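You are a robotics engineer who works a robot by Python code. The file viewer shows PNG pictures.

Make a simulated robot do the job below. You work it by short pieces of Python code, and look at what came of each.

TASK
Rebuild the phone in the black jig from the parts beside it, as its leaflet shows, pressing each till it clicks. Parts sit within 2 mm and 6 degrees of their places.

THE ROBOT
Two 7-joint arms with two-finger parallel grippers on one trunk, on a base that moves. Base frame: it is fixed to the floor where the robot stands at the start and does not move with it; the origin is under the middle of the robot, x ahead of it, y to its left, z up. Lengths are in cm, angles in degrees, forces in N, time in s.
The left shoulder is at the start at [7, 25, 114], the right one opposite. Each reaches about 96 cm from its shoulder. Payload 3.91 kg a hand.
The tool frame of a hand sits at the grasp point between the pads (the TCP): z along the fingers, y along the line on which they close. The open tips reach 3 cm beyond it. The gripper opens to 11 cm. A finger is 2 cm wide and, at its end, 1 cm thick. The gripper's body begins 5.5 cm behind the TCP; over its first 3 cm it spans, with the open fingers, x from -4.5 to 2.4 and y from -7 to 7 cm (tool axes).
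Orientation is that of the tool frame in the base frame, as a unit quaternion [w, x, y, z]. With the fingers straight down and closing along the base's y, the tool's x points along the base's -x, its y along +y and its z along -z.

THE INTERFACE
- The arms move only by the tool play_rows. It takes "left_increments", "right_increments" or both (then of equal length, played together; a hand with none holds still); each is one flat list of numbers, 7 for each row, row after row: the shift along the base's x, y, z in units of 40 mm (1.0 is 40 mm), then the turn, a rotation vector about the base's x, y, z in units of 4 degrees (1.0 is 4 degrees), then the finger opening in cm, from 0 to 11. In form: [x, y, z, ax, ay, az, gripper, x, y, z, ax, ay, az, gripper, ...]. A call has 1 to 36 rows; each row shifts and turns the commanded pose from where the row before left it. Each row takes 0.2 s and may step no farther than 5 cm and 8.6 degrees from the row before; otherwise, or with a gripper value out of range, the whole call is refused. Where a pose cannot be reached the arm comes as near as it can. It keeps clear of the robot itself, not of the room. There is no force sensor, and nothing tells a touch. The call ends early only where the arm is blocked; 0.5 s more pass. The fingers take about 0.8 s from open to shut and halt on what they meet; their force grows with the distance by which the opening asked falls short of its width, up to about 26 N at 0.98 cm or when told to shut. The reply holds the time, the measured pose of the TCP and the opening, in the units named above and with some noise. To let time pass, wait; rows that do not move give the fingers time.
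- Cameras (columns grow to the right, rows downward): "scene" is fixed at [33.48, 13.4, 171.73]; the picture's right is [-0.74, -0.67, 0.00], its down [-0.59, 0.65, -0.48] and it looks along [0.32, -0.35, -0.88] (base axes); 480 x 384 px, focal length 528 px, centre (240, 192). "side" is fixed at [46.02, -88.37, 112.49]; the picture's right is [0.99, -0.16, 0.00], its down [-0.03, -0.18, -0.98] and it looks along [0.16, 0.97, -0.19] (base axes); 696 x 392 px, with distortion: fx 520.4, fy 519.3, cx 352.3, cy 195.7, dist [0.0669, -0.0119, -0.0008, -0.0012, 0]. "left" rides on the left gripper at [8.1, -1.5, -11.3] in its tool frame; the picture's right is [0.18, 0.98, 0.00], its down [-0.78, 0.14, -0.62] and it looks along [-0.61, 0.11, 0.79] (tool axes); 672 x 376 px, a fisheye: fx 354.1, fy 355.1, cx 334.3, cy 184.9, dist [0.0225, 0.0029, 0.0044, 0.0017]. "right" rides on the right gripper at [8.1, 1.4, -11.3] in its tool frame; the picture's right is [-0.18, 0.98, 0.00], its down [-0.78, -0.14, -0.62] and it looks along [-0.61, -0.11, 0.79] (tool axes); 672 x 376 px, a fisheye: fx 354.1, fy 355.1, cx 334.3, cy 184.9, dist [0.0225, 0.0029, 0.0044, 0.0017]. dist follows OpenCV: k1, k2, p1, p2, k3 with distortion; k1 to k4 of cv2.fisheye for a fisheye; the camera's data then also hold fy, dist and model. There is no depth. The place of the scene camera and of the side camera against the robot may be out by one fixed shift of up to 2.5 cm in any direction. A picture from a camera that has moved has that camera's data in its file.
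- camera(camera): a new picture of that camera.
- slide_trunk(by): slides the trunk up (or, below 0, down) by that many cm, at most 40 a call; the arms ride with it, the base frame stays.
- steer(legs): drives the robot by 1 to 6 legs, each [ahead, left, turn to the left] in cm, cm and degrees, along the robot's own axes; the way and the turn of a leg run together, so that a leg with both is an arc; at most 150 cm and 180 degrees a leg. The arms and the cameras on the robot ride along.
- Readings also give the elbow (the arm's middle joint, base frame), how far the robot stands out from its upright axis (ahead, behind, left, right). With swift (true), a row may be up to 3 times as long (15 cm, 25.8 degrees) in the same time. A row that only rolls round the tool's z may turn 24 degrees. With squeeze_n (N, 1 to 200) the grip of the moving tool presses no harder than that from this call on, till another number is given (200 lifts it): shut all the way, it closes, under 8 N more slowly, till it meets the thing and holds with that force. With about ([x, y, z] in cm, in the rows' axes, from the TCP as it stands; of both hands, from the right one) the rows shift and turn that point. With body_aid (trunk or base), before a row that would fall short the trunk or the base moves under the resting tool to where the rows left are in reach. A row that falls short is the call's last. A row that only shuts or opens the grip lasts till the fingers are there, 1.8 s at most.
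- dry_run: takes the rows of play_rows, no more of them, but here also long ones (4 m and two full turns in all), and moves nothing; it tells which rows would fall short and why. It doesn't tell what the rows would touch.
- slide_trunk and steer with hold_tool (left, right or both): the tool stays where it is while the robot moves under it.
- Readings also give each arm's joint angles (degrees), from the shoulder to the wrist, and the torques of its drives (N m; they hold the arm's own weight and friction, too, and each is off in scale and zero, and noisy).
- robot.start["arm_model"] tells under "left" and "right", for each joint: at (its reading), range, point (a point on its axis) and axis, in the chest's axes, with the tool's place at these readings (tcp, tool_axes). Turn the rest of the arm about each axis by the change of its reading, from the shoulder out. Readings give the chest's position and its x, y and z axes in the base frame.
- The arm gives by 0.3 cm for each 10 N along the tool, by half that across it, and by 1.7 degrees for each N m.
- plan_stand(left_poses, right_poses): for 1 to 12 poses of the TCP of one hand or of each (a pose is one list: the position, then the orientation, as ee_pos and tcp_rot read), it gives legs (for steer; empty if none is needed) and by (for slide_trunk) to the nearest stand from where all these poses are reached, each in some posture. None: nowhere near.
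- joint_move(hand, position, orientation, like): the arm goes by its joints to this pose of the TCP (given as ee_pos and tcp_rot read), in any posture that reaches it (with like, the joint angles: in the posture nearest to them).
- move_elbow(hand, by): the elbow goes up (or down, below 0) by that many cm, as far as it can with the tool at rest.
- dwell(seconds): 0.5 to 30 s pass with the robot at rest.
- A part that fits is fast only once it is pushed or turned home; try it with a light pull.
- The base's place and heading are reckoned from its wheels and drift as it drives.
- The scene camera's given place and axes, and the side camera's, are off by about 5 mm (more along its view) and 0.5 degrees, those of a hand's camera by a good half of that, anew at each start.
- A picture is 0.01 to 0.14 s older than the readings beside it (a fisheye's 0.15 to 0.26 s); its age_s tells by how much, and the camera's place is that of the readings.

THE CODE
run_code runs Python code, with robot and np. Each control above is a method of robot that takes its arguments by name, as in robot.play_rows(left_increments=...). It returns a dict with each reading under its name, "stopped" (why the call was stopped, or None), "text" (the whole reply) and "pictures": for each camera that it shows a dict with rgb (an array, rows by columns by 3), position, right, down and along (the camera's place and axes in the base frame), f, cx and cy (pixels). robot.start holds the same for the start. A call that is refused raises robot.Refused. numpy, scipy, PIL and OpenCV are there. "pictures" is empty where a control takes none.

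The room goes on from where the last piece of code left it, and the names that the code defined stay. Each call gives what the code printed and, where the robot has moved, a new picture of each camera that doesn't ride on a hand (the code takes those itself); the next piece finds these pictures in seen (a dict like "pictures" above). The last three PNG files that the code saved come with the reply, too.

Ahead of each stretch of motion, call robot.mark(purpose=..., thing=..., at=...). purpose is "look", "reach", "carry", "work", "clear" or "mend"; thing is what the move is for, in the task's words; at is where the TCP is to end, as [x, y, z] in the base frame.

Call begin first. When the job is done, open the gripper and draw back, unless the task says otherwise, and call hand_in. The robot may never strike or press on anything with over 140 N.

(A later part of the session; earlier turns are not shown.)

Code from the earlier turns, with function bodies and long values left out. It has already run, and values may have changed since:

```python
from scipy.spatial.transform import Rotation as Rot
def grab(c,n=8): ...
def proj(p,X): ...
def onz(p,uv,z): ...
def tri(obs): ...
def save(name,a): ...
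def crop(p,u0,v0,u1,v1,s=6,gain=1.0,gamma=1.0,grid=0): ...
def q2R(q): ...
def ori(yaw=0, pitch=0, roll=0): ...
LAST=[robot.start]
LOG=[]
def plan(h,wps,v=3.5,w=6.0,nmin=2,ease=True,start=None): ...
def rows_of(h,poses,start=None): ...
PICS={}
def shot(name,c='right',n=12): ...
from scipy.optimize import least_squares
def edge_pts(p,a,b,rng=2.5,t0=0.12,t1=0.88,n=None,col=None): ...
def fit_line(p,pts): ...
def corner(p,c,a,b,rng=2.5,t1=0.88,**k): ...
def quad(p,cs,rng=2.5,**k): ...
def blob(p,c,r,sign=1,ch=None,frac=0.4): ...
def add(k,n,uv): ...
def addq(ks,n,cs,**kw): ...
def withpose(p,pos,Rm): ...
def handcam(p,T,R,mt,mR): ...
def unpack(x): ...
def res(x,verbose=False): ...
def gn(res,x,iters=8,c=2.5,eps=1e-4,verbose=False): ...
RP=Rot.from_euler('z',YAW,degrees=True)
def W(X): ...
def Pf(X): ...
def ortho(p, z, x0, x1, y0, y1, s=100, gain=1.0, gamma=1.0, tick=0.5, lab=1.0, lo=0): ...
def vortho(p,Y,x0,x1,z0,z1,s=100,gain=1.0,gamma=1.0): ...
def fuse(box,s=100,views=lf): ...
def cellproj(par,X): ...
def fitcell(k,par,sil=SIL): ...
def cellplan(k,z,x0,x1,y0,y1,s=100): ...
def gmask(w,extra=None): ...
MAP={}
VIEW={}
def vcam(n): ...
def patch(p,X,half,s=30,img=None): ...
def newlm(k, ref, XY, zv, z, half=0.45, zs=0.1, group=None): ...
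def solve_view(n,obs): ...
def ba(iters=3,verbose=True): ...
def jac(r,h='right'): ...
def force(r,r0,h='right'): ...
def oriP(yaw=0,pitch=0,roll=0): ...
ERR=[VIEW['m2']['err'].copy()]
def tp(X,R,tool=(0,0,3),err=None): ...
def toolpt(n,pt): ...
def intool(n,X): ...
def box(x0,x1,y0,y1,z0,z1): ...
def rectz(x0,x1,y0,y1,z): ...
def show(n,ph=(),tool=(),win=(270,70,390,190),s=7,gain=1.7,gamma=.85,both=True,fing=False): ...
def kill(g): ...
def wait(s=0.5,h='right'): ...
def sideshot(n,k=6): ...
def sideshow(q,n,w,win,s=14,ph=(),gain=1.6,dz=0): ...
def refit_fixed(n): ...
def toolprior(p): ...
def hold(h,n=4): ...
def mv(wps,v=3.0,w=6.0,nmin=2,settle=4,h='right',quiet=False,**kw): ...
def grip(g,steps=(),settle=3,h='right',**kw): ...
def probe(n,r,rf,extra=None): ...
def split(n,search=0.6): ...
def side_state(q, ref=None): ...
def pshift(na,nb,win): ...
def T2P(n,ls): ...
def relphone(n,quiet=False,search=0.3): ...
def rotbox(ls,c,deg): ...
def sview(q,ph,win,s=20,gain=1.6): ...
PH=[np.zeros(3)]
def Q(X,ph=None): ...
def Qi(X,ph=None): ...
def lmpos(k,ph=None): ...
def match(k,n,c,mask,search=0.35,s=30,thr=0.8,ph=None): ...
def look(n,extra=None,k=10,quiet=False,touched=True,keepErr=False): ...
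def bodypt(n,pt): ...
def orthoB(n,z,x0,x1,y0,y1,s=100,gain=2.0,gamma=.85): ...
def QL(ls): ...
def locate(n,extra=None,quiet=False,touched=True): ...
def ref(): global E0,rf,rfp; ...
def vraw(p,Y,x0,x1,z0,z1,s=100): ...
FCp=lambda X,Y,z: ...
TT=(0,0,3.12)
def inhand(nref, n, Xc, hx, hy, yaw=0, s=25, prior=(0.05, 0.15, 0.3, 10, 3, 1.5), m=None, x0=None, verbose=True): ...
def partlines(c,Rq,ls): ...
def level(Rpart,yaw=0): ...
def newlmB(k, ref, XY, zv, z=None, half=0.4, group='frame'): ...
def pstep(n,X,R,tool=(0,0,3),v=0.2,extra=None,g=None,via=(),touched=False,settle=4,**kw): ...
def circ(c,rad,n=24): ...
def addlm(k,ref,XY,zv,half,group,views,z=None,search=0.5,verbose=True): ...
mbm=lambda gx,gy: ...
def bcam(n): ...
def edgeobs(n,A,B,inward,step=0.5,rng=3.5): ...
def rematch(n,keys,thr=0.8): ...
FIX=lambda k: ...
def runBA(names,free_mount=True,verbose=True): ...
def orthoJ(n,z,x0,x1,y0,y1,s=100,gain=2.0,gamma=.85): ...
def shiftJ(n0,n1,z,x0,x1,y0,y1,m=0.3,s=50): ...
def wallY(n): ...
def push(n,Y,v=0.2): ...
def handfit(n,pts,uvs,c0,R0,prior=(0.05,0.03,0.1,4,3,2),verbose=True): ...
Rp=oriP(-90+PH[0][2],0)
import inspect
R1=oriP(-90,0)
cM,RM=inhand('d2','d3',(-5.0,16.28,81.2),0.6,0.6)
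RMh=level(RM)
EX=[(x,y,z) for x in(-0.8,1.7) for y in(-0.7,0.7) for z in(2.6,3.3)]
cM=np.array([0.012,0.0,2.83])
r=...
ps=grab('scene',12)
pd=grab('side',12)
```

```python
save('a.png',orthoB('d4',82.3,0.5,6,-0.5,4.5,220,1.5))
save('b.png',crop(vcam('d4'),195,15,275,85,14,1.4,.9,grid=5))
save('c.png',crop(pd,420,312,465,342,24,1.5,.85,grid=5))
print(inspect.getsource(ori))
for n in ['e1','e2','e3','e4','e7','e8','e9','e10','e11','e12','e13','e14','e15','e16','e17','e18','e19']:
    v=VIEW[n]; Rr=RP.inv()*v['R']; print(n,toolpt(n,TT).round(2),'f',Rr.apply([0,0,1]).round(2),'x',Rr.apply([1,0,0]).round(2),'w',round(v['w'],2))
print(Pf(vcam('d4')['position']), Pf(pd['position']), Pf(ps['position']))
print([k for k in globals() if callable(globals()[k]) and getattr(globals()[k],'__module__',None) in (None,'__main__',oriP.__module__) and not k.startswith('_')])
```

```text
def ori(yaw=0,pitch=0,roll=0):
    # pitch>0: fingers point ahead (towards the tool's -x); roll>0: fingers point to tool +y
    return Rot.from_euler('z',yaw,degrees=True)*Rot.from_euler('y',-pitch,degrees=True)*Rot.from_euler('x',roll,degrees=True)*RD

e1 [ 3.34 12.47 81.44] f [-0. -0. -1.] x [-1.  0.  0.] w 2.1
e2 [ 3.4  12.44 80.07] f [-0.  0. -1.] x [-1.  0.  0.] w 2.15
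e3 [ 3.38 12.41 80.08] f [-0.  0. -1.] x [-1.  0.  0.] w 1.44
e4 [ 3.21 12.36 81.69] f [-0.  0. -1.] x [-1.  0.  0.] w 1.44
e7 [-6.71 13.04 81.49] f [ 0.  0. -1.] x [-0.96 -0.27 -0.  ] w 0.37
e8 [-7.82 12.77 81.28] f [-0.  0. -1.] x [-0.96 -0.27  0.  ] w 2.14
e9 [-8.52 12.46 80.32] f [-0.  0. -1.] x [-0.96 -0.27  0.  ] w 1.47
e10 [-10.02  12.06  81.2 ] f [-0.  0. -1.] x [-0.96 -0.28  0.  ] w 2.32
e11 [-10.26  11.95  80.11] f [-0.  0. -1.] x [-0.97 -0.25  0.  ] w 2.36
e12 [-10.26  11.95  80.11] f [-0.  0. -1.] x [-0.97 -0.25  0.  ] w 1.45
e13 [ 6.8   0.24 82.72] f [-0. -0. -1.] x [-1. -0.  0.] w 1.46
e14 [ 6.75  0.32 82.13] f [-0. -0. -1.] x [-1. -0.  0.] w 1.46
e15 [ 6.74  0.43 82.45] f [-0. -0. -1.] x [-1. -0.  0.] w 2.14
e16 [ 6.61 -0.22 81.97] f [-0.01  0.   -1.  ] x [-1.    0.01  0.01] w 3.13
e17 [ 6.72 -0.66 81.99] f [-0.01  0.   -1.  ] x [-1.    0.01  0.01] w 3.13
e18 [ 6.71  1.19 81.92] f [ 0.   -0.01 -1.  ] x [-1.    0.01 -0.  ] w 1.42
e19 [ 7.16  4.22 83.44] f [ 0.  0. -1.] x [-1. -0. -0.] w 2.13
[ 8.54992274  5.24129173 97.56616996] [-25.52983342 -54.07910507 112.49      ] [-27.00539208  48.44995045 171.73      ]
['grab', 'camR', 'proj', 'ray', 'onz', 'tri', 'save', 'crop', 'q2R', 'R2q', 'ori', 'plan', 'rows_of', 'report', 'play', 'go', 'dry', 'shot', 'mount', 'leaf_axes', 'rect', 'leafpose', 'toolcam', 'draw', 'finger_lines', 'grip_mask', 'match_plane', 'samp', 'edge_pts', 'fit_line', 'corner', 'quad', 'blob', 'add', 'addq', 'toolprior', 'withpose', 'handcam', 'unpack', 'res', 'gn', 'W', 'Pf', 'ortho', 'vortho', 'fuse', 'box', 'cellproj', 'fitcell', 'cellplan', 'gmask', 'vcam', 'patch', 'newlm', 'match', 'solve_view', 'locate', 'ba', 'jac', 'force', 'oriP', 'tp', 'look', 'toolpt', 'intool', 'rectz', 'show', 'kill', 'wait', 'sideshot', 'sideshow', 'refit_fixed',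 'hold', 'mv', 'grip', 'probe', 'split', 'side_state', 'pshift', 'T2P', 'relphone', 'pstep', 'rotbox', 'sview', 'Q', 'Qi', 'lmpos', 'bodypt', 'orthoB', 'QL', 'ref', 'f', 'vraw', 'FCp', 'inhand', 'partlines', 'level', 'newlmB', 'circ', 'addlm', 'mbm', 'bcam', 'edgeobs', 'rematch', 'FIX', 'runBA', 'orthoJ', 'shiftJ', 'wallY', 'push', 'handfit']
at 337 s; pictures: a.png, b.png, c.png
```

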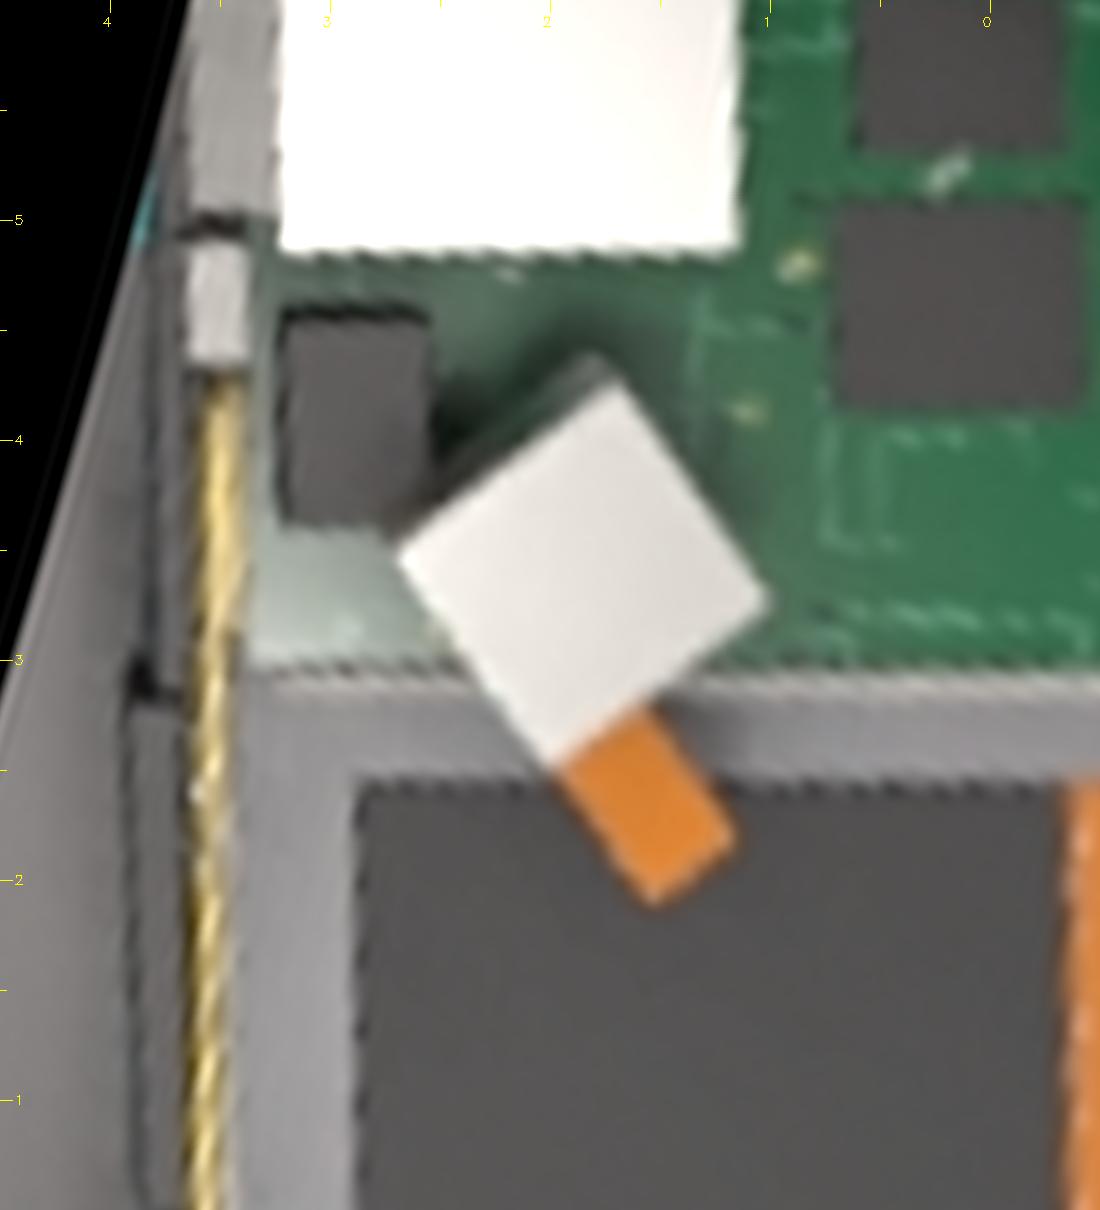

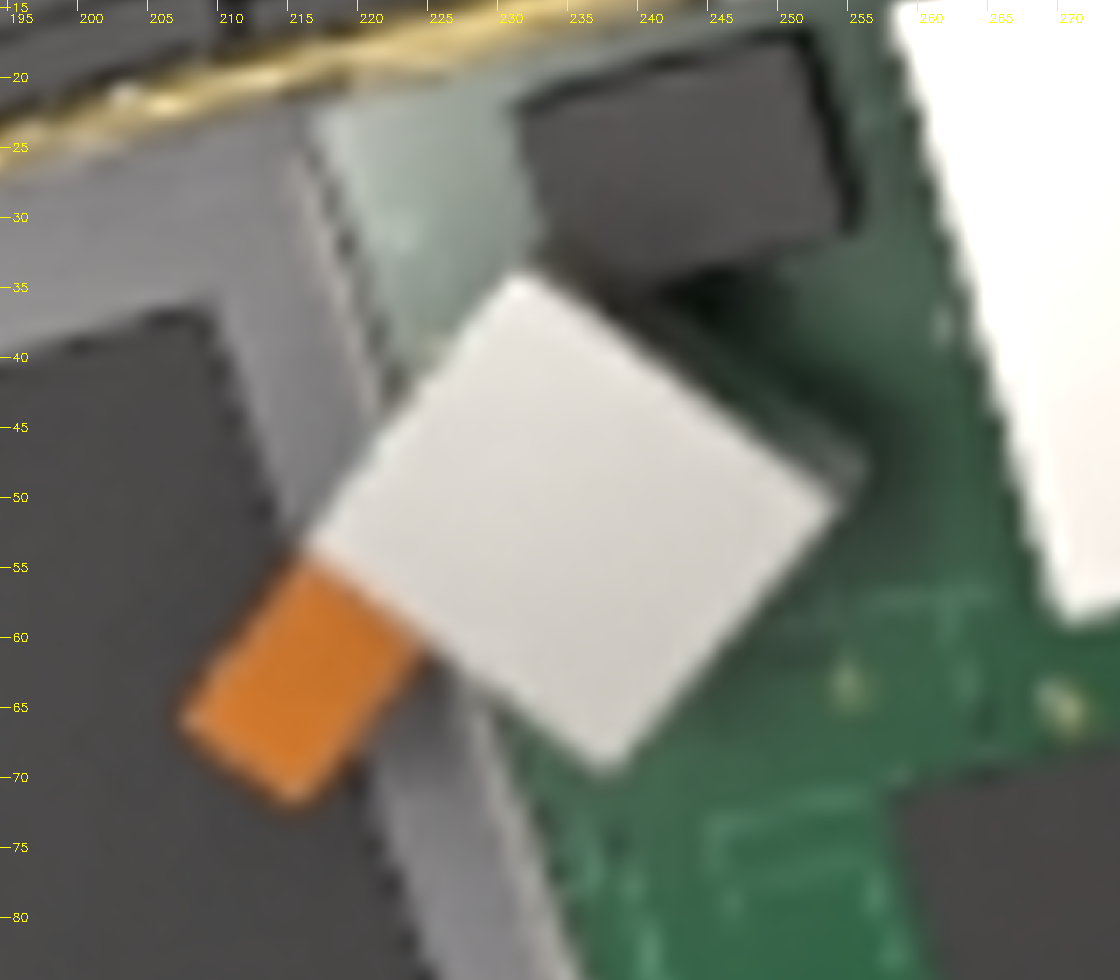

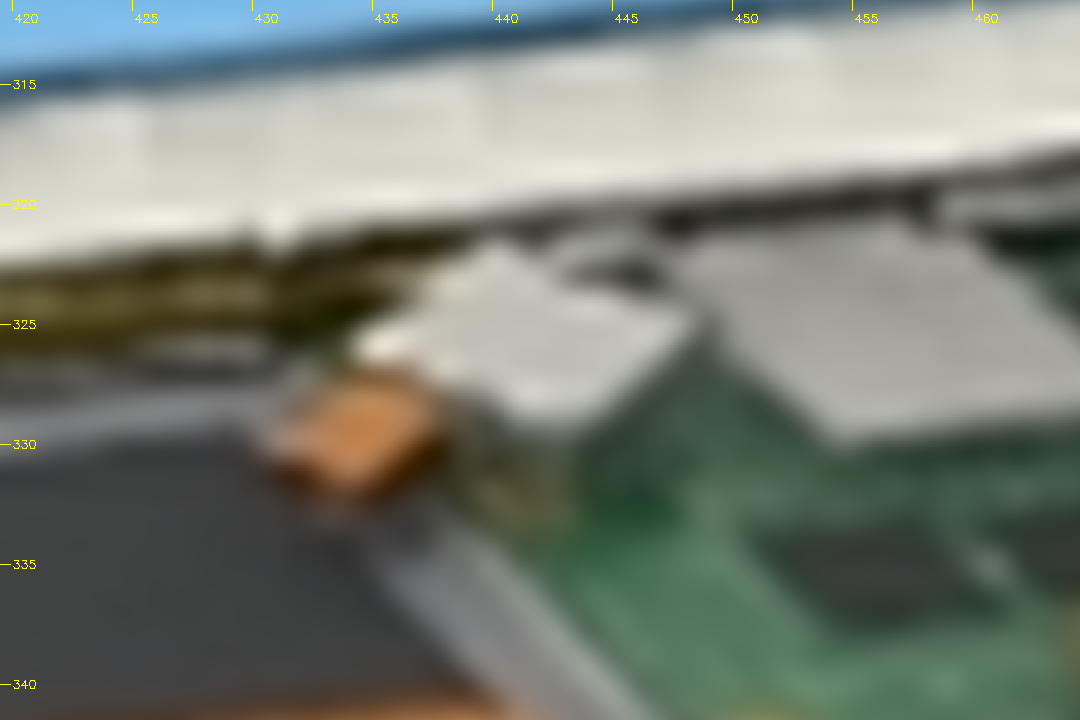

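```python
for n in ['e5','e6']:
    if n in PICS:
        c_=PICS[n]['cmd']; Rr=RP.inv()*c_['R']; print(n,Pf(c_['p']+c_['R'].apply(TT)).round(2),'f',Rr.apply([0,0,1]).round(2),'x',Rr.apply([1,0,0]).round(2),c_['g'],np.round(PICS[n]['last']['right_joint angles'] if 'right_joint angles' in PICS[n]['last'] else 0))
print(list(LAST[0].keys()))
cs=dict(vcam('side0')); cs['rgb']=pd['rgb']
c4=vcam('d4')
uv4=np.array([(231.4,33.6),(254.4,50.8),(237.7,70.2),(216.0,53.4)])-0.0
```

```text
e5 [-8.04 12.59 82.03] f [ 0.96  0.27 -0.1 ] x [-0.1  -0.03 -0.99] 0.0 [ -12.   27.  -13.  122. -165.   18. -172.]
['stopped', 'text', 'time', 'left_ee_pos', 'left_tcp_rot', 'left_width', 'left_joint angles', 'left_joint torques', 'left_elbow', 'right_ee_pos', 'right_tcp_rot', 'right_width', 'right_joint angles', 'right_joint torques', 'right_elbow', "right joints allow a turn about the tool's z of", 'trunk travel left (down, up)', 'robot x, y, heading', 'stands out', 'chest position', 'chest axes', 'pictures']
at 337 s; pictures: none, as the robot has not moved
```

```python
uv4=np.array([(231.5,33.6),(254.7,50.5),(237.8,70.2),(216.0,53.6)]); uvs=np.array([(440.0,321.3),(448.8,324.7),(442.2,329.4),(434.1,325.9)])
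print(proj(cs,W(Q(np.array([(4.77,1.06,82.06),(4.77,3.2,82.06),(3.15,-1.9,81.82),(-6.83,3.06,81.98)])))))
off=np.array([454.4,330.0])-proj(cs,W(Q((4.77,1.06,82.06)))); print('off',off)
for a,b in zip(uv4,uvs):
    X,e=tri([(c4,a),(cs,b-off)]); print(Qi(Pf(X)).round(2),np.round(e,1).tolist())
# part axes: a (u), b (tail dir), n (lens dir). back corners at n=0
def camfit(obs,x0,S=None):
    def f(x):
        Rq=Rot.from_rotvec(np.radians(x[3:6]))*Rq0; s_=x[6]/2
        P=x[:3]+Rq.apply(np.array([(-s_,-s_,0),(s_,-s_,0),(s_,s_,0),(-s_,s_,0)]))
        return np.concatenate([((proj(c,W(Q(P)))-uv)/sg).ravel() for c,uv,sg in obs]+[[(x[6]-1.3)/0.02]])
    so=least_squares(f,x0); return so
dv=np.array([-0.81,-0.585,0]); Rq0=Rot.from_matrix(np.stack([np.cross(dv,[0,0,-1]),dv,[0,0,-1]],1)); print(Rq0.as_matrix().round(2))
so=camfit([(c4,uv4,0.4),(cs,uvs-off,0.5)],np.array([3.37,1.84,82.35,0,0,0,1.3])); print(so.x.round(2),so.fun.round(1))
RqF=Rot.from_rotvec(np.radians(so.x[3:6]))*Rq0; cF=so.x[:3]; print(RqF.as_matrix().round(3))
print((cF+RqF.apply(np.array([(-1,-1,0),(1,-1,0),(1,1,0),(-1,1,0)])*.65)).round(2))
print('depth corner', Qi(Pf(onz(c4,np.array([256.5,47.5]),82.1))))
for d_ in (0.3,0.35,0.4,0.45): print(d_,proj(c4,W(Q(cF+RqF.apply((0.65,-0.65,d_))))).round(1))
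```

```text
[[453.94251986 329.71616943]
 [446.6254313  322.68758603]
 [452.41247943 343.56609254]
 [361.02254709 333.45517159]]
off [0.45748014 0.28383057]
[ 3.57  2.77 82.61] [[-0.2, -0.0], [0.1, 0.0]]
[ 4.33  1.75 82.51] [[-0.2, -0.1], [0.1, 0.0]]
[ 3.17  1.02 82.31] [[-1.8, -0.4], [0.7, 0.2]]
[ 2.49  2.05 82.4 ] [[-1.0, -0.2], [0.4, 0.1]]
[[ 0.59 -0.81  0.  ]
 [-0.81 -0.59 -0.  ]
 [ 0.    0.   -1.  ]]
[ 3.42  1.88 82.45  7.7  -2.77 -0.78  1.29] [-0.1 -0.7 -0.5  1.   0.4 -0.5 -1.2 -0.1  0.1  0.4  0.2  0.7  2.9  0.2
  1.2 -0.2 -0.6]
[[ 0.576 -0.816  0.049]
 [-0.813 -0.567  0.134]
 [-0.081 -0.117 -0.99 ]]
[[ 3.57  2.78 82.58]
 [ 4.32  1.72 82.48]
 [ 3.26  0.98 82.32]
 [ 2.51  2.04 82.43]]
depth corner [ 4.34322843  1.76541488 82.1       ]
0.3 [256.1  48.1]
0.35 [256.3  47.6]
0.4 [256.5  47.2]
0.45 [256.7  46.7]
at 337 s; pictures: none, as the robot has not moved
```

```python
save('a.png',np.hstack([crop(PICS[n]['rgb'],300,95,355,155,7,2.0,.8,grid=10) for n in ['c3','c4','c5','d3']]))
r=LAST[0]; print(r['right_joint angles'], r["right joints allow a turn about the tool's z of"])
print([ (j['range']) for j in robot.start['arm_model']['right']['joints']] if 'joints' in robot.start['arm_model']['right'] else robot.start['arm_model']['right'])
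for h,c_,r_ in LOG[-14:]: print(r_['time'],Pf(c_['p']+c_['R'].apply(TT)).round(2),c_['g'],r_['right_width'])
# earpiece turn-over log
for i,(h,c_,r_) in enumerate(LOG):
    f_=(RP.inv()*c_['R']).apply([0,0,1])
    if f_[2]>-0.8: print(i,r_['time'],Pf(c_['p']+c_['R'].apply(TT)).round(2),f_.round(2),c_['g'],np.round(r_['right_joint angles']),'meas',Pf(np.array(r_['right_ee_pos'])+q2R(r_['right_tcp_rot']).apply(TT)).round(2))
```

```text
[69.6, 37.9, -65.4, 68.0, -109.2, 94.2, -69.4] [250.0, -100.0]
{'at': [69.08, 63.82, -47.01, 120.96, -85.59, 115.13, -125.35], 'range': [[-66.0, 170.0], [-23.0, 147.0], [-147.0, 147.0], [2.0, 144.0], [-164.0, 164.0], [-115.0, 115.0], [-172.0, 172.0]], 'point': [[6.56, -17.35, 0.07], [6.56, -24.91, 0.08], [11.51, -35.68, -1.78], [24.78, -60.16, -5.32], [32.53, -52.62, -0.11], [45.64, -34.03, 10.65], [45.68, -34.04, 5.15]], 'axis': [[0.0, -1.0, 0.0008], [-0.3535, -0.0008, -0.9354], [0.4127, -0.8975, -0.1552], [-0.3138, -0.3001, 0.9008], [0.5209, 0.7388, 0.4276], [-0.8156, 0.5786, -0.006], [0.0068, -0.0008, -1.0]], 'slides': [False, False, False, False, False, False, False], 'tcp': [45.77, -34.05, -8.35], 'tool_axes': [[-1.0, 0.0001, -0.0068], [0.0001, 1.0, -0.0008], [0.0068, -0.0008, -1.0]]}
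310.4 [-8.92 16.43 80.62] 1.7 1.72
312.3 [-8.96 16.55 80.58] 0 0.94
316.0 [ 5.45 -2.17 82.31] 0.0 0.94
317.9 [ 5.41 -2.31 81.67] 0.0 0.94
320.6 [ 5.32 -2.35 82.21] 1.5 1.59
321.6 [ 5.69 -2.26 82.22] 0.0 0.0
323.9 [ 5.69 -2.26 81.1 ] 0.0 0.0
325.6 [ 5.69 -2.   83.2 ] 0.0 0.0
327.1 [ 5.04 -1.16 84.58] 2.6 2.61
329.4 [-4.95 16.12 82.23] 2.8 2.8
331.1 [-4.94 16.12 80.59] 2.0 2.11
331.6 [-4.95 16.16 80.52] 2.0 2.11
333.6 [-4.95 16.16 80.52] 0 1.25
336.5 [ 6.83 -2.78 82.7 ] 0.0 0.0
72 145.4 [-8.04 12.59 82.03] [ 0.96  0.27 -0.1 ] 0.0 [ -12.   27.  -13.  122. -165.   18. -172.] meas [-8.24 12.55 82.46]
73 147.3 [-8.04 12.59 81.03] [ 0.96  0.27 -0.1 ] 0.0 [ -12.   27.  -13.  121. -165.   17. -172.] meas [-8.15 12.57 81.5 ]
78 161.5 [-8.72 12.26 80.68] [ 0.64  0.18 -0.74] 2.0 [  37.   57.  -58.  127. -148.   62. -135.] meas [-8.96 12.31 80.93]
at 337 s; pictures: a.png
```

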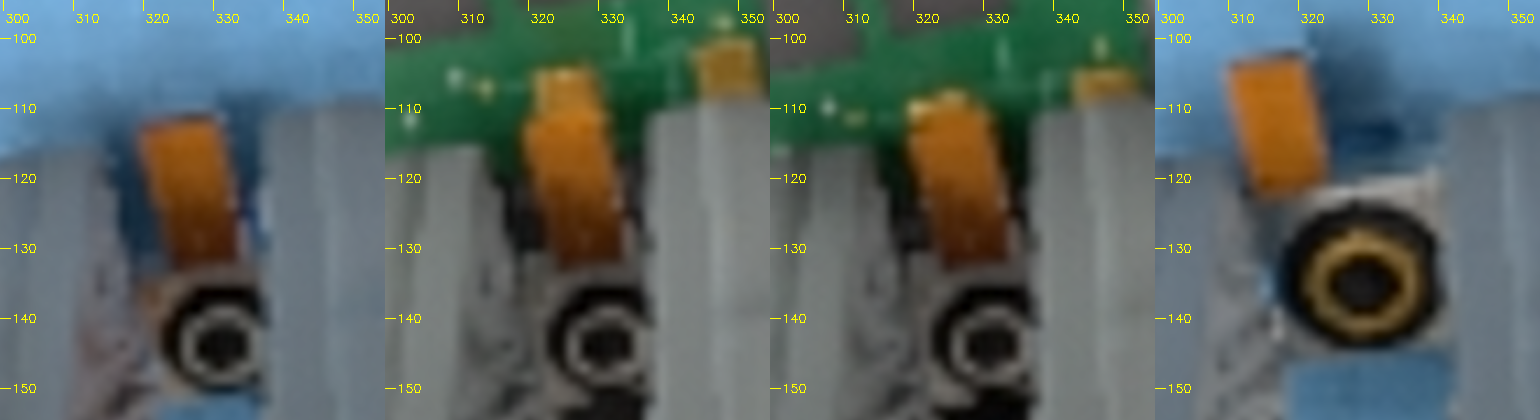

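```python
save('a.png',crop(pd,325,20,375,105,12,1.6,.85,grid=5))
print(LAST[0]['left_ee_pos'],LAST[0]['left_tcp_rot'])
Rg=RP*Rot.from_euler('z',PH[0][2],degrees=True)*Rot.from_matrix(np.stack([-RqF.as_matrix()[:,1],RqF.as_matrix()[:,0],RqF.as_matrix()[:,2]],1))
print((RP.inv()*Rg).as_matrix().round(3))
for i in range(68,86):
    h,c_,r_=LOG[i]; Rr=RP.inv()*c_['R']; print(i,r_['time'],Pf(c_['p']+c_['R'].apply(TT)).round(2),Rr.apply([0,0,1]).round(2),c_['g'],np.round(r_['right_joint angles']),r_['stopped'])
```

```text
[63.07, 14.54, 114.1] [-0.002, 0.0, 1.0, 0.001]
[[ 0.822  0.567  0.051]
 [ 0.557 -0.82   0.133]
 [ 0.117 -0.081 -0.99 ]]
68 135.0 [ 3.5  12.37 81.2 ] [ 0.  0. -1.] 2.0 [  70.   32.  -73.   81. -108.   94. -140.] None
69 136.9 [ 3.47 12.32 79.84] [ 0.  0. -1.] 1.75 [  69.   32.  -73.   80. -108.   92. -140.] None
70 138.5 [ 3.47 12.32 79.84] [ 0.  0. -1.] 0 [  69.   32.  -73.   81. -109.   92. -140.] None
71 140.4 [ 3.3  12.34 81.45] [ 0.  0. -1.] 0.0 [  70.   32.  -73.   82. -108.   93. -140.] None
72 145.4 [-8.04 12.59 82.03] [ 0.96  0.27 -0.1 ] 0.0 [ -12.   27.  -13.  122. -165.   18. -172.] None
73 147.3 [-8.04 12.59 81.03] [ 0.96  0.27 -0.1 ] 0.0 [ -12.   27.  -13.  121. -165.   17. -172.] None
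74 152.5 [-6.59 13.   81.23] [-0.  0. -1.] 0.30000000000000004 [  55.   38.  -58.  103. -115.  103. -148.] None
75 155.2 [-7.68 12.65 81.04] [ 0.  0. -1.] 1.9 [  57.   40.  -61.  105. -113.  101. -146.] None
76 156.5 [-8.39 12.39 80.05] [ 0.  0. -1.] 1.9 [  56.   41.  -62.  106. -114.  100. -146.] None
77 158.3 [-8.39 12.39 80.05] [ 0.  0. -1.] 0 [  56.   41.  -62.  106. -114.  100. -146.] None
78 161.5 [-8.72 12.26 80.68] [ 0.64  0.18 -0.74] 2.0 [  37.   57.  -58.  127. -148.   62. -135.] None
79 164.8 [-9.87 11.93 80.97] [ 0.  0. -1.] 2.0 [  56.   43.  -62.  109. -112.  100. -144.] None
80 166.5 [-10.13  11.84  79.93] [-0.  0. -1.] 2.0 [  55.   43.  -63.  109. -113.   99. -143.] None
81 168.3 [-10.13  11.84  79.93] [-0.  0. -1.] 0 [  56.   43.  -63.  109. -113.  100. -143.] None
82 171.8 [ 6.87  0.19 82.5 ] [ 0.  0. -1.] 0.0 [  68.   36.  -64.   69. -111.   95. -158.] None
83 173.7 [ 6.8   0.29 81.84] [ 0.  0. -1.] 0.0 [  68.   36.  -64.   69. -111.   95. -158.] None
84 176.4 [ 6.8   0.31 82.22] [ 0.  0. -1.] 1.9 [  68.   36.  -64.   70. -111.   95. -157.] None
85 178.9 [ 6.7  -0.31 81.74] [ 0.  0. -1.] 2.9 [  68.   36.  -64.   69. -111.   95. -157.] None
at 337 s; pictures: a.png
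```

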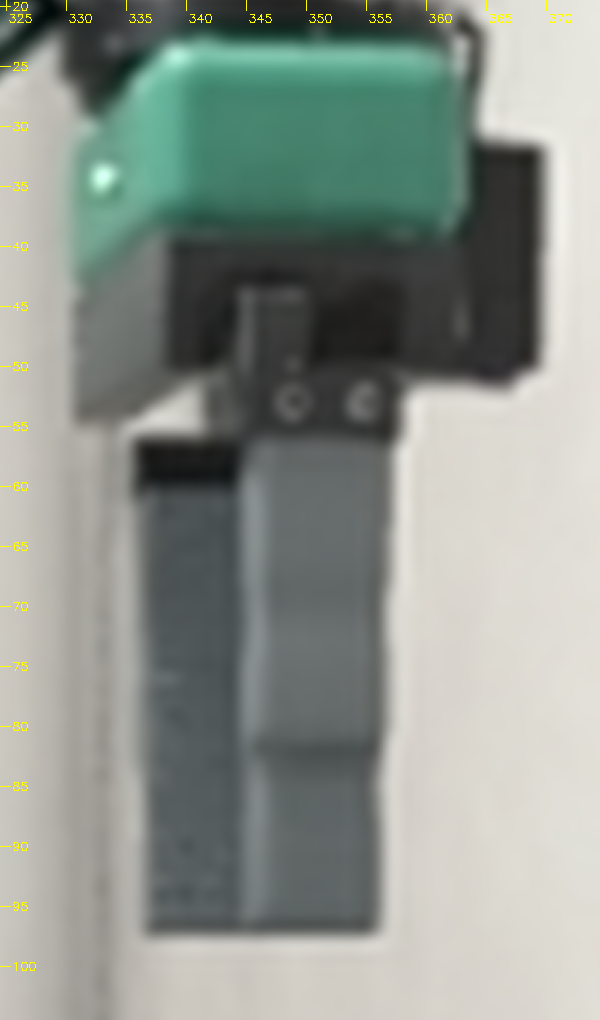

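```python
def height(X,Y):
    z=np.full(X.shape,80.62); ins=(np.abs(X)<8.1)&(np.abs(Y)<3.78)
    z[ins]=82.27; z[(np.abs(X)<7.93)&(np.abs(Y)<3.62)]=81.66
    def put(x0,x1,y0,y1,h): m=(X>=x0)&(X<=x1)&(Y>=y0)&(Y<=y1); z[m]=np.maximum(z[m],h)
    put(2.8,7.8,-3.3,3.3,81.8); put(2.62,2.76,-3.3,3.3,81.9); put(4.0,6.0,-.6,.6,81.88); put(4.77,6.62,1.06,3.2,82.06)
    put(3.6,4.65,2.5,3.2,82.05); put(-0.6,4.27,3.35,3.62,82.22); put(4.27,4.8,3.33,3.62,82.18); put(2.95,3.35,1.0,2.2,81.86)
    return z
def fclear(tipB,Rb,w,hf=None):
    out=[]
    for sg in(-1,1):
        gx,gy=np.meshgrid(np.linspace(-1,1,41),sg*(w/2+np.linspace(0,1.05,22)))
        P=tipB+Rb.apply(np.stack([gx,gy,0*gx],-1).reshape(-1,3)); d=P[:,2]-(hf or height)(P[:,0],P[:,1]); i=d.argmin(); out.append((round(d[i],2),P[i].round(2).tolist()))
    return out
Rb=Rot.from_matrix(np.stack([-RqF.as_matrix()[:,1],RqF.as_matrix()[:,0],RqF.as_matrix()[:,2]],1))
for sh in(0.0,0.2,0.35):
  for t in(0.28,0.33):
    tipB=cF+Rb.apply((-sh,0,t)); print(sh,t,tipB.round(2),fclear(tipB,Rb,1.6))
tipB=cF+Rb.apply((-0.35,0,0.3))
def drypath(wps,**k):
    ps=plan('right',wps,**k); t=robot.dry_run(right_increments=rows_of('right',ps[:36]))['text']; print(len(ps),t)
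for yw,pt in[(16,84),(16,88),(20,88),(24,88),(10,88)]:
    Rt=oriP(yw,pt); print(yw,pt)
    drypath([(tp(Q(tipB+[0,0,1.5]),Rg,TT),Rg,1.3),(tp((0,6,85),Rg,TT),Rg),(tp((-4,10,85),oriP(-65),TT),oriP(-65)),(tp((-7,12.6,83.5),oriP(yw),TT),oriP(yw)),(tp((-8,12.6,81.3),Rt,TT),Rt)],v=8,w=14,ease=False)
```

```text
0.0 0.28 [ 3.43  1.92 82.17] [(np.float64(0.09), [2.28, 3.37, 82.31]), (np.float64(0.07), [4.83, 1.07, 82.13])]
0.0 0.33 [ 3.43  1.93 82.13] [(np.float64(0.04), [2.29, 3.37, 82.26]), (np.float64(0.02), [4.83, 1.07, 82.08])]
0.2 0.28 [ 3.27  1.81 82.15] [(np.float64(0.09), [2.28, 3.37, 82.31]), (np.float64(0.07), [4.83, 1.07, 82.13])]
0.2 0.33 [ 3.27  1.81 82.1 ] [(np.float64(0.04), [2.29, 3.37, 82.26]), (np.float64(0.02), [4.83, 1.07, 82.08])]
0.35 0.28 [ 3.15  1.72 82.13] [(np.float64(0.09), [2.28, 3.37, 82.31]), (np.float64(0.07), [3.4, -0.35, 81.87])]
0.35 0.33 [ 3.15  1.73 82.08] [(np.float64(0.04), [2.29, 3.37, 82.26]), (np.float64(0.02), [3.4, -0.34, 81.82])]
16 84
23 every row is in reach
16 88
24 every row is in reach
20 88
25 every row is in reach
24 88
25 every row is in reach
10 88
24 right hand would fall short: row 22, 23, 24 (row 22: joint 5 at its end (1 is at the shoulder); short by 0.9 cm and 11.0 degrees; another posture of the arm reaches the last pose; with body_aid the robot looks for a place from which the rows are in reach)
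at 337 s; pictures: scene, side
```

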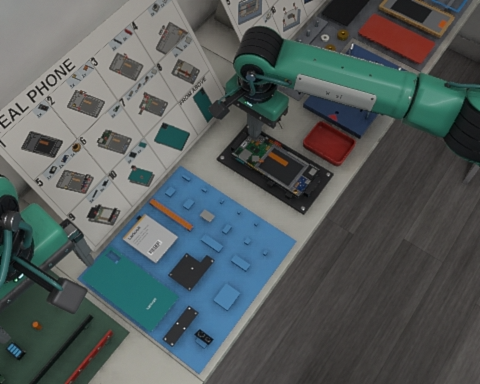

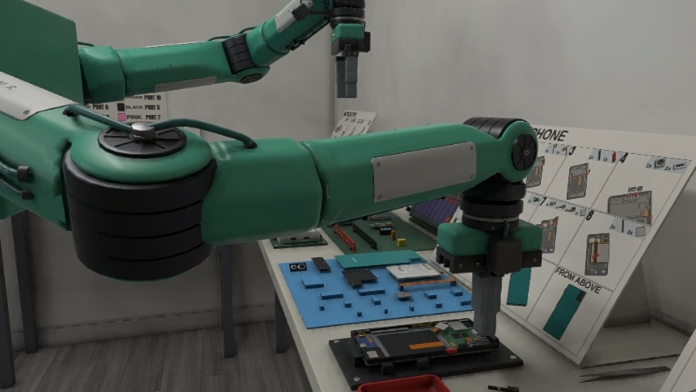

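```python
for k in ['g1']: MAP[k]['alive']=False
robot.mark(purpose='mend',thing='main camera',at=tp(Q(tipB),Rg,TT).round(1).tolist())
r=mv([(tp(Q((5.2,-0.5,84.0)),oriP(-115),TT),oriP(-115),1.2),(tp(Q(tipB+[0,0,1.0]),Rg,TT),Rg,1.9)],v=2.0,w=7,quiet=True,settle=4,squeeze_n=200)
look('d5'); print(bodypt('d5',TT), r['right_width'])
def camlines(c,Rq): return [c+Rq.apply(l) for l in box(-.65,.65,-.65,.65,0,.37)]
save('a.png',show('d5',ph=QL(camlines(cF,RqF)),fing=True,gain=1.4,win=(280,70,380,170),s=8))
```

```text
d5 fixed 4 phone 3 rms 0.43 bad [] sd [0.019 0.024 0.026] err [0.012 0.173 0.383] rot [-0.1   0.    0.04] PH [-0.04 -0.01 -0.62]
[ 3.23903343  1.73165788 83.05261017] 1.9
at 340 s; pictures: scene, side, a.png
```

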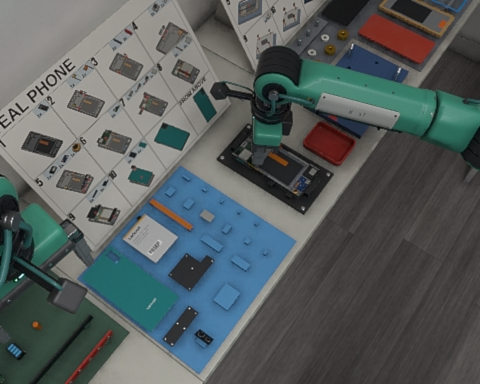

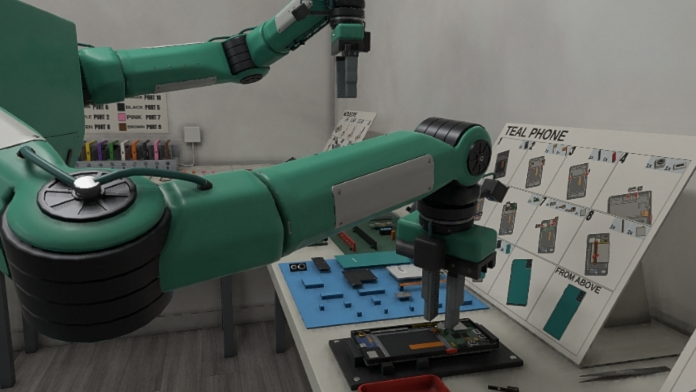

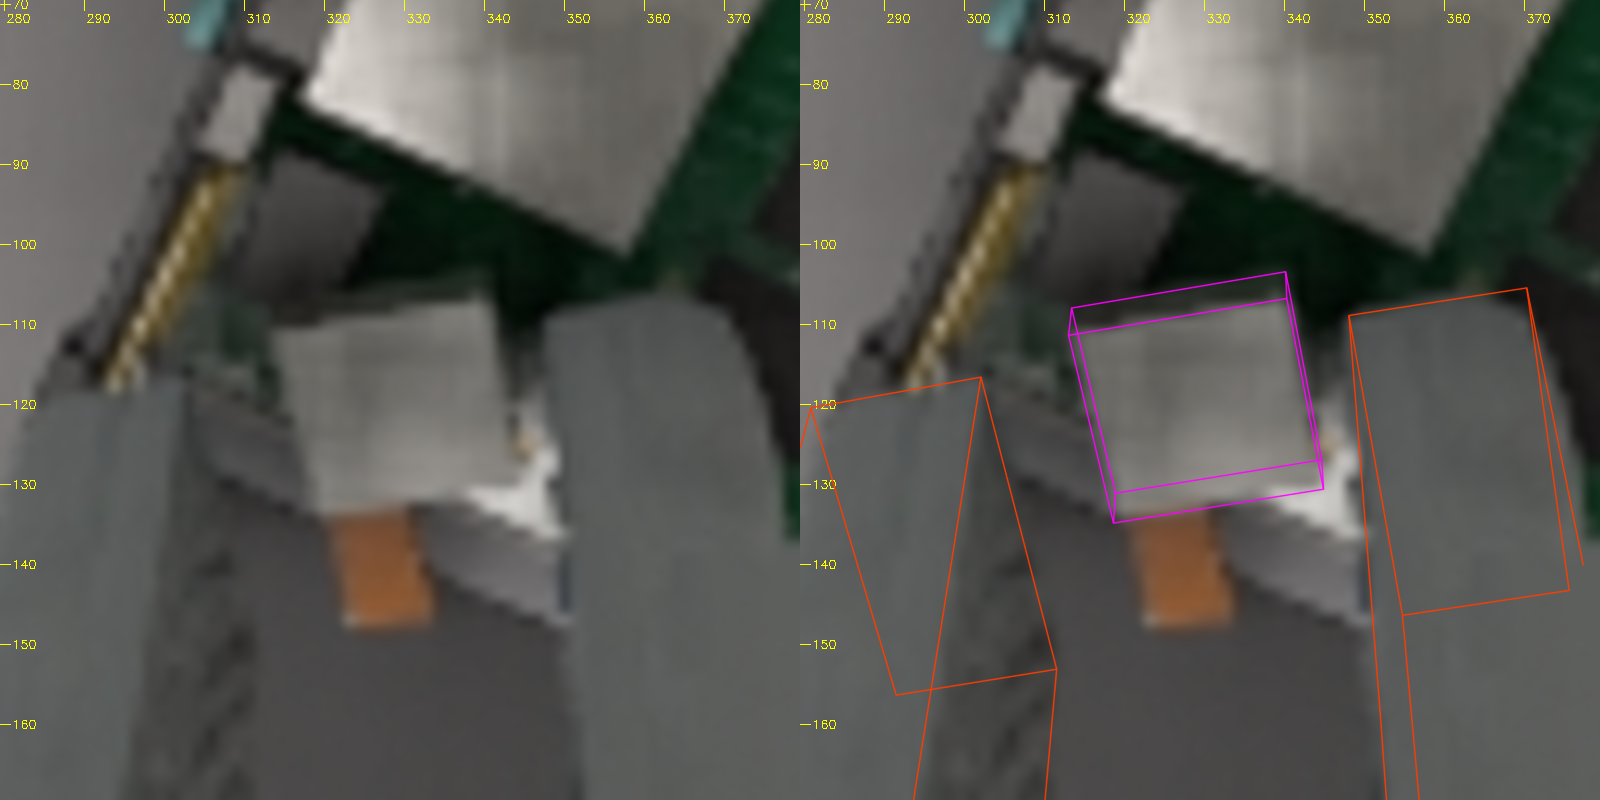

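```python
uv5=np.array([(313.0,110.6),(340.8,106.1),(344.8,130.1),(319.0,134.1)])
so=camfit([(bcam('d4') if False else c4,uv4,0.4),(cs,uvs-off,0.5),(vcam('d5'),uv5,0.4)],so.x); print(so.x.round(2),so.fun.round(1))
RqF=Rot.from_rotvec(np.radians(so.x[3:6]))*Rq0; cF=so.x[:3]; print(RqF.as_matrix().round(3))
tipB=cF+Rb.apply((-0.3,0,0.32)); print(tipB, fclear(tipB,Rb,1.7))
ref()
r=pstep('d6',tipB,Rg,TT,v=0.3,g=1.65,via=[(tipB+[0,0,0.35],0.6)])
save('a.png',show('d6',ph=QL(camlines(cF,RqF)),fing=True,gain=1.6,win=(280,80,380,180),s=8))
print(intool('d6',Q(cF)))
```

```text
[ 3.46  1.88 82.46  7.65 -2.71 -0.94  1.29] [-0.  -1.4 -0.3  0.5  0.3 -0.8 -1.4 -0.7  0.1  0.1  0.2  0.5  2.9 -0.
  1.2 -0.4  1.2  0.5 -0.4  0.5  0.8 -0.1 -0.   0.3 -0.4]
[[ 0.574 -0.817  0.048]
 [-0.815 -0.564  0.133]
 [-0.081 -0.115 -0.99 ]]
[ 3.22750399  1.75492717 82.11028559] [(np.float64(0.06), [2.21, 3.36, 82.28]), (np.float64(0.04), [4.04, 0.01, 81.92])]
d6 cmd [ 3.23  1.75 82.11] F [-1.8 -0.6  1.3] pt on body [ 3.218  1.724 82.219] w 1.72 PH [-0.04 -0.01 -0.64] n 7 
[ 0.31199836 -0.01104748  2.911608  ]
at 342 s; pictures: scene, side, a.png
```

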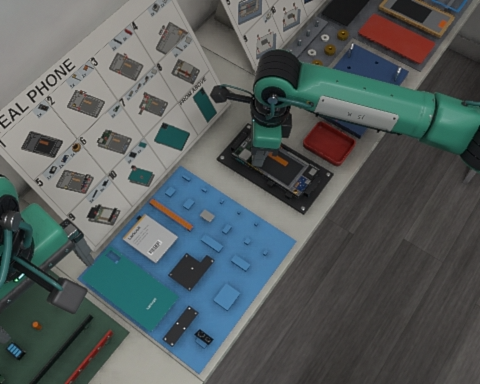

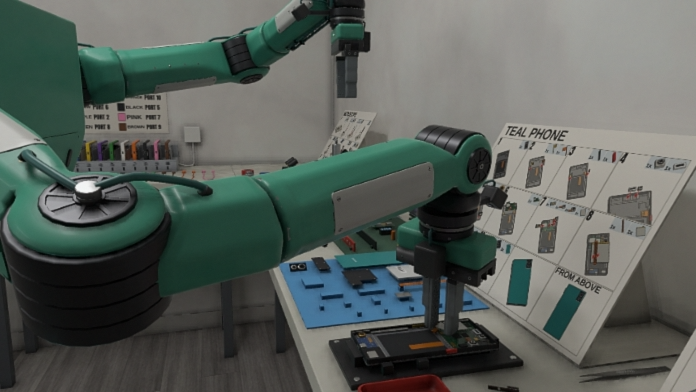

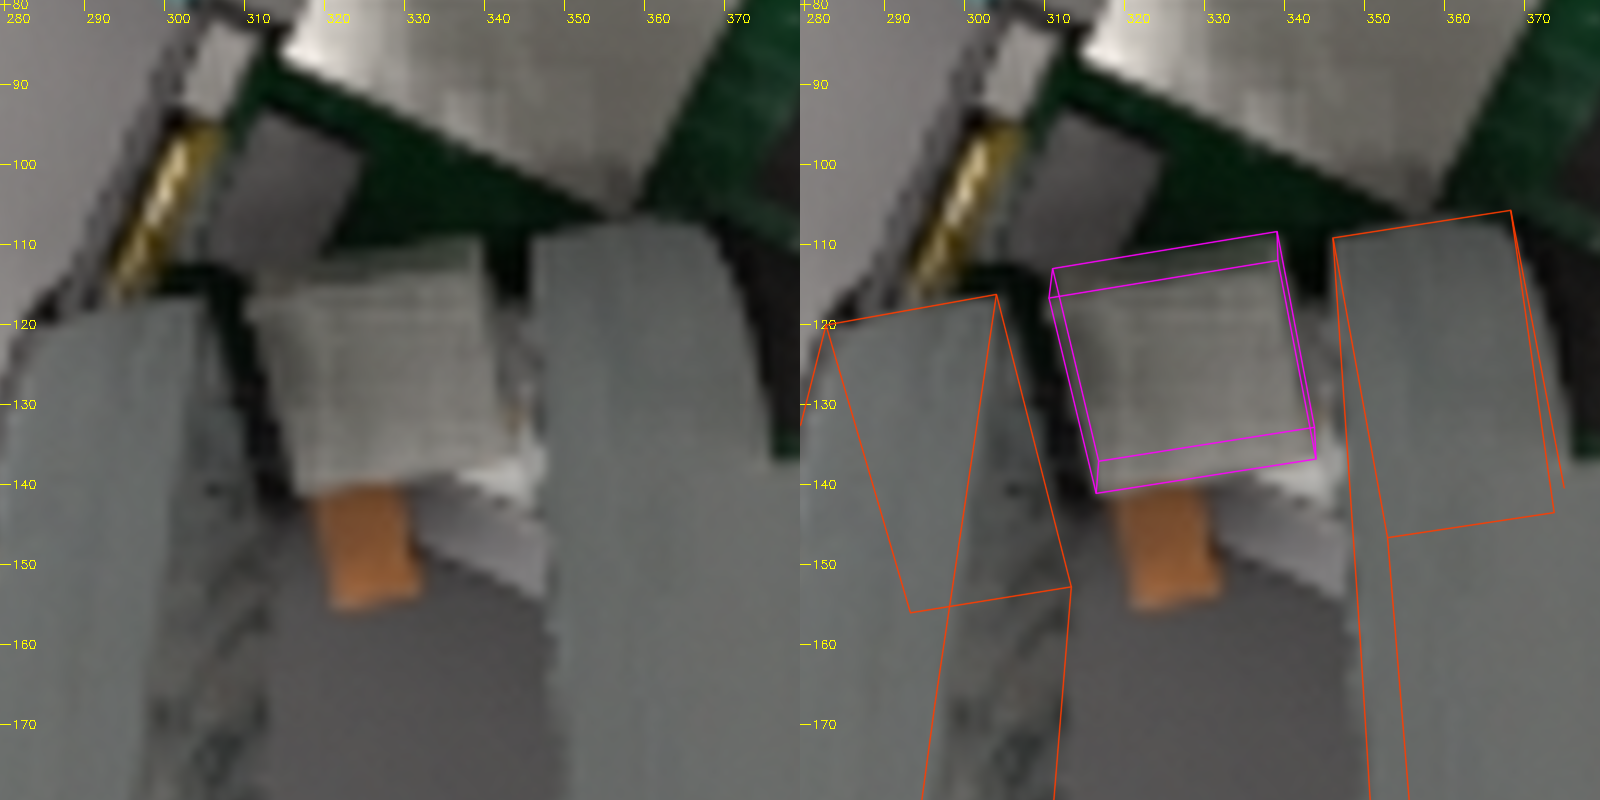

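```python
r=pstep('d7',tipB+[0,0.02,-0.16],Rg,TT,v=0.15)
print(intool('d7',Q(cF)))
save('a.png',show('d7',ph=QL(camlines(cF,RqF)),fing=True,gain=1.6,win=(280,80,380,180),s=8))
```

```text
d7 cmd [ 3.23  1.77 81.95] F [-1.8 -0.7  1.5] pt on body [ 3.226  1.73  82.042] w 1.72 PH [-0.04 -0.01 -0.61] n 7 
[ 0.32262964 -0.02470114  2.73544173]
at 343 s; pictures: scene, side, a.png
```

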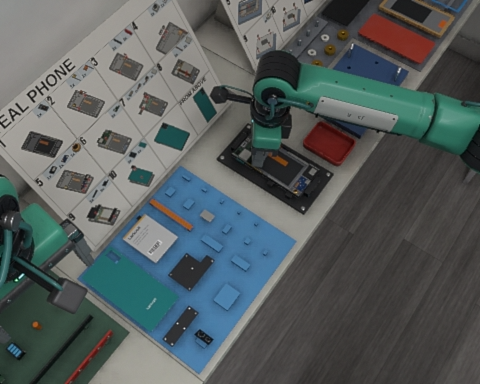

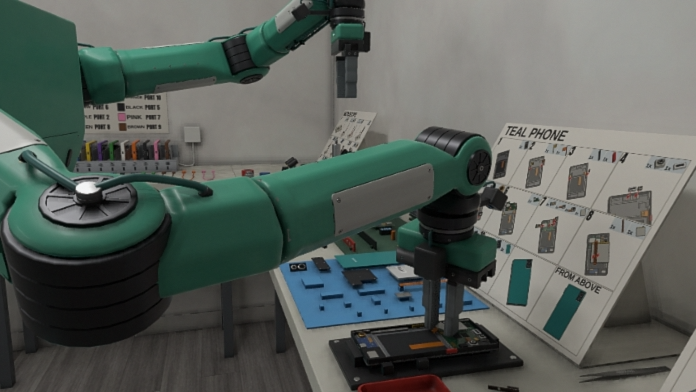

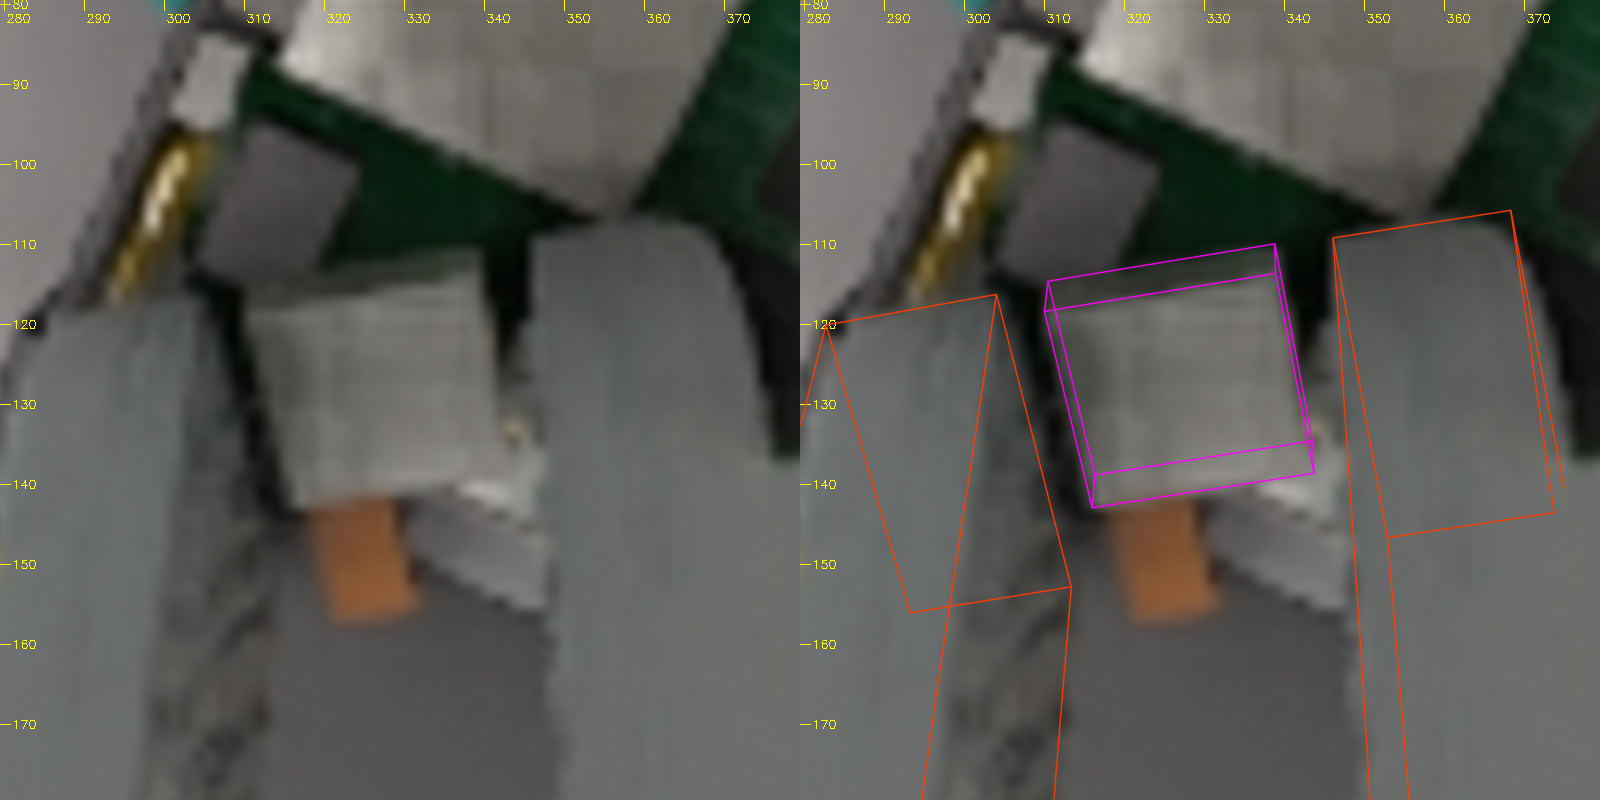

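```python
r=grip(0,settle=2,squeeze_n=5,quiet=True); print(r['right_width'])
shot('d8a',n=4)
r=mv([(tp(Q(tipB+[0,0,2.0]),Rg,TT),Rg)],v=1.0,quiet=True,settle=3)
EX=[(x,y,z) for x in(-1.3,1.1) for y in(-0.7,0.7) for z in(2.6,3.3)]
look('d8',extra=EX); print(r['right_width'])
cT=np.array([0.32,0,2.735]); 
tl=box(cT[0]-.65,cT[0]+.65,-.65,.65,cT[2],cT[2]+.37)
save('a.png',np.hstack([crop(PICS['d8a']['rgb'],280,80,380,180,6,1.6,.85,grid=10),show('d8',tool=tl,gain=1.6,win=(280,80,380,180),s=6)]))
```

```text
1.26
d8 fixed 5 phone 3 rms 0.23 bad ['sFR'] sd [0.019 0.022 0.024] err [0.009 0.144 0.402] rot [-0.03  0.17  0.04] PH [-0.04  0.02 -0.29]
1.26
at 346 s; pictures: scene, side, a.png
```

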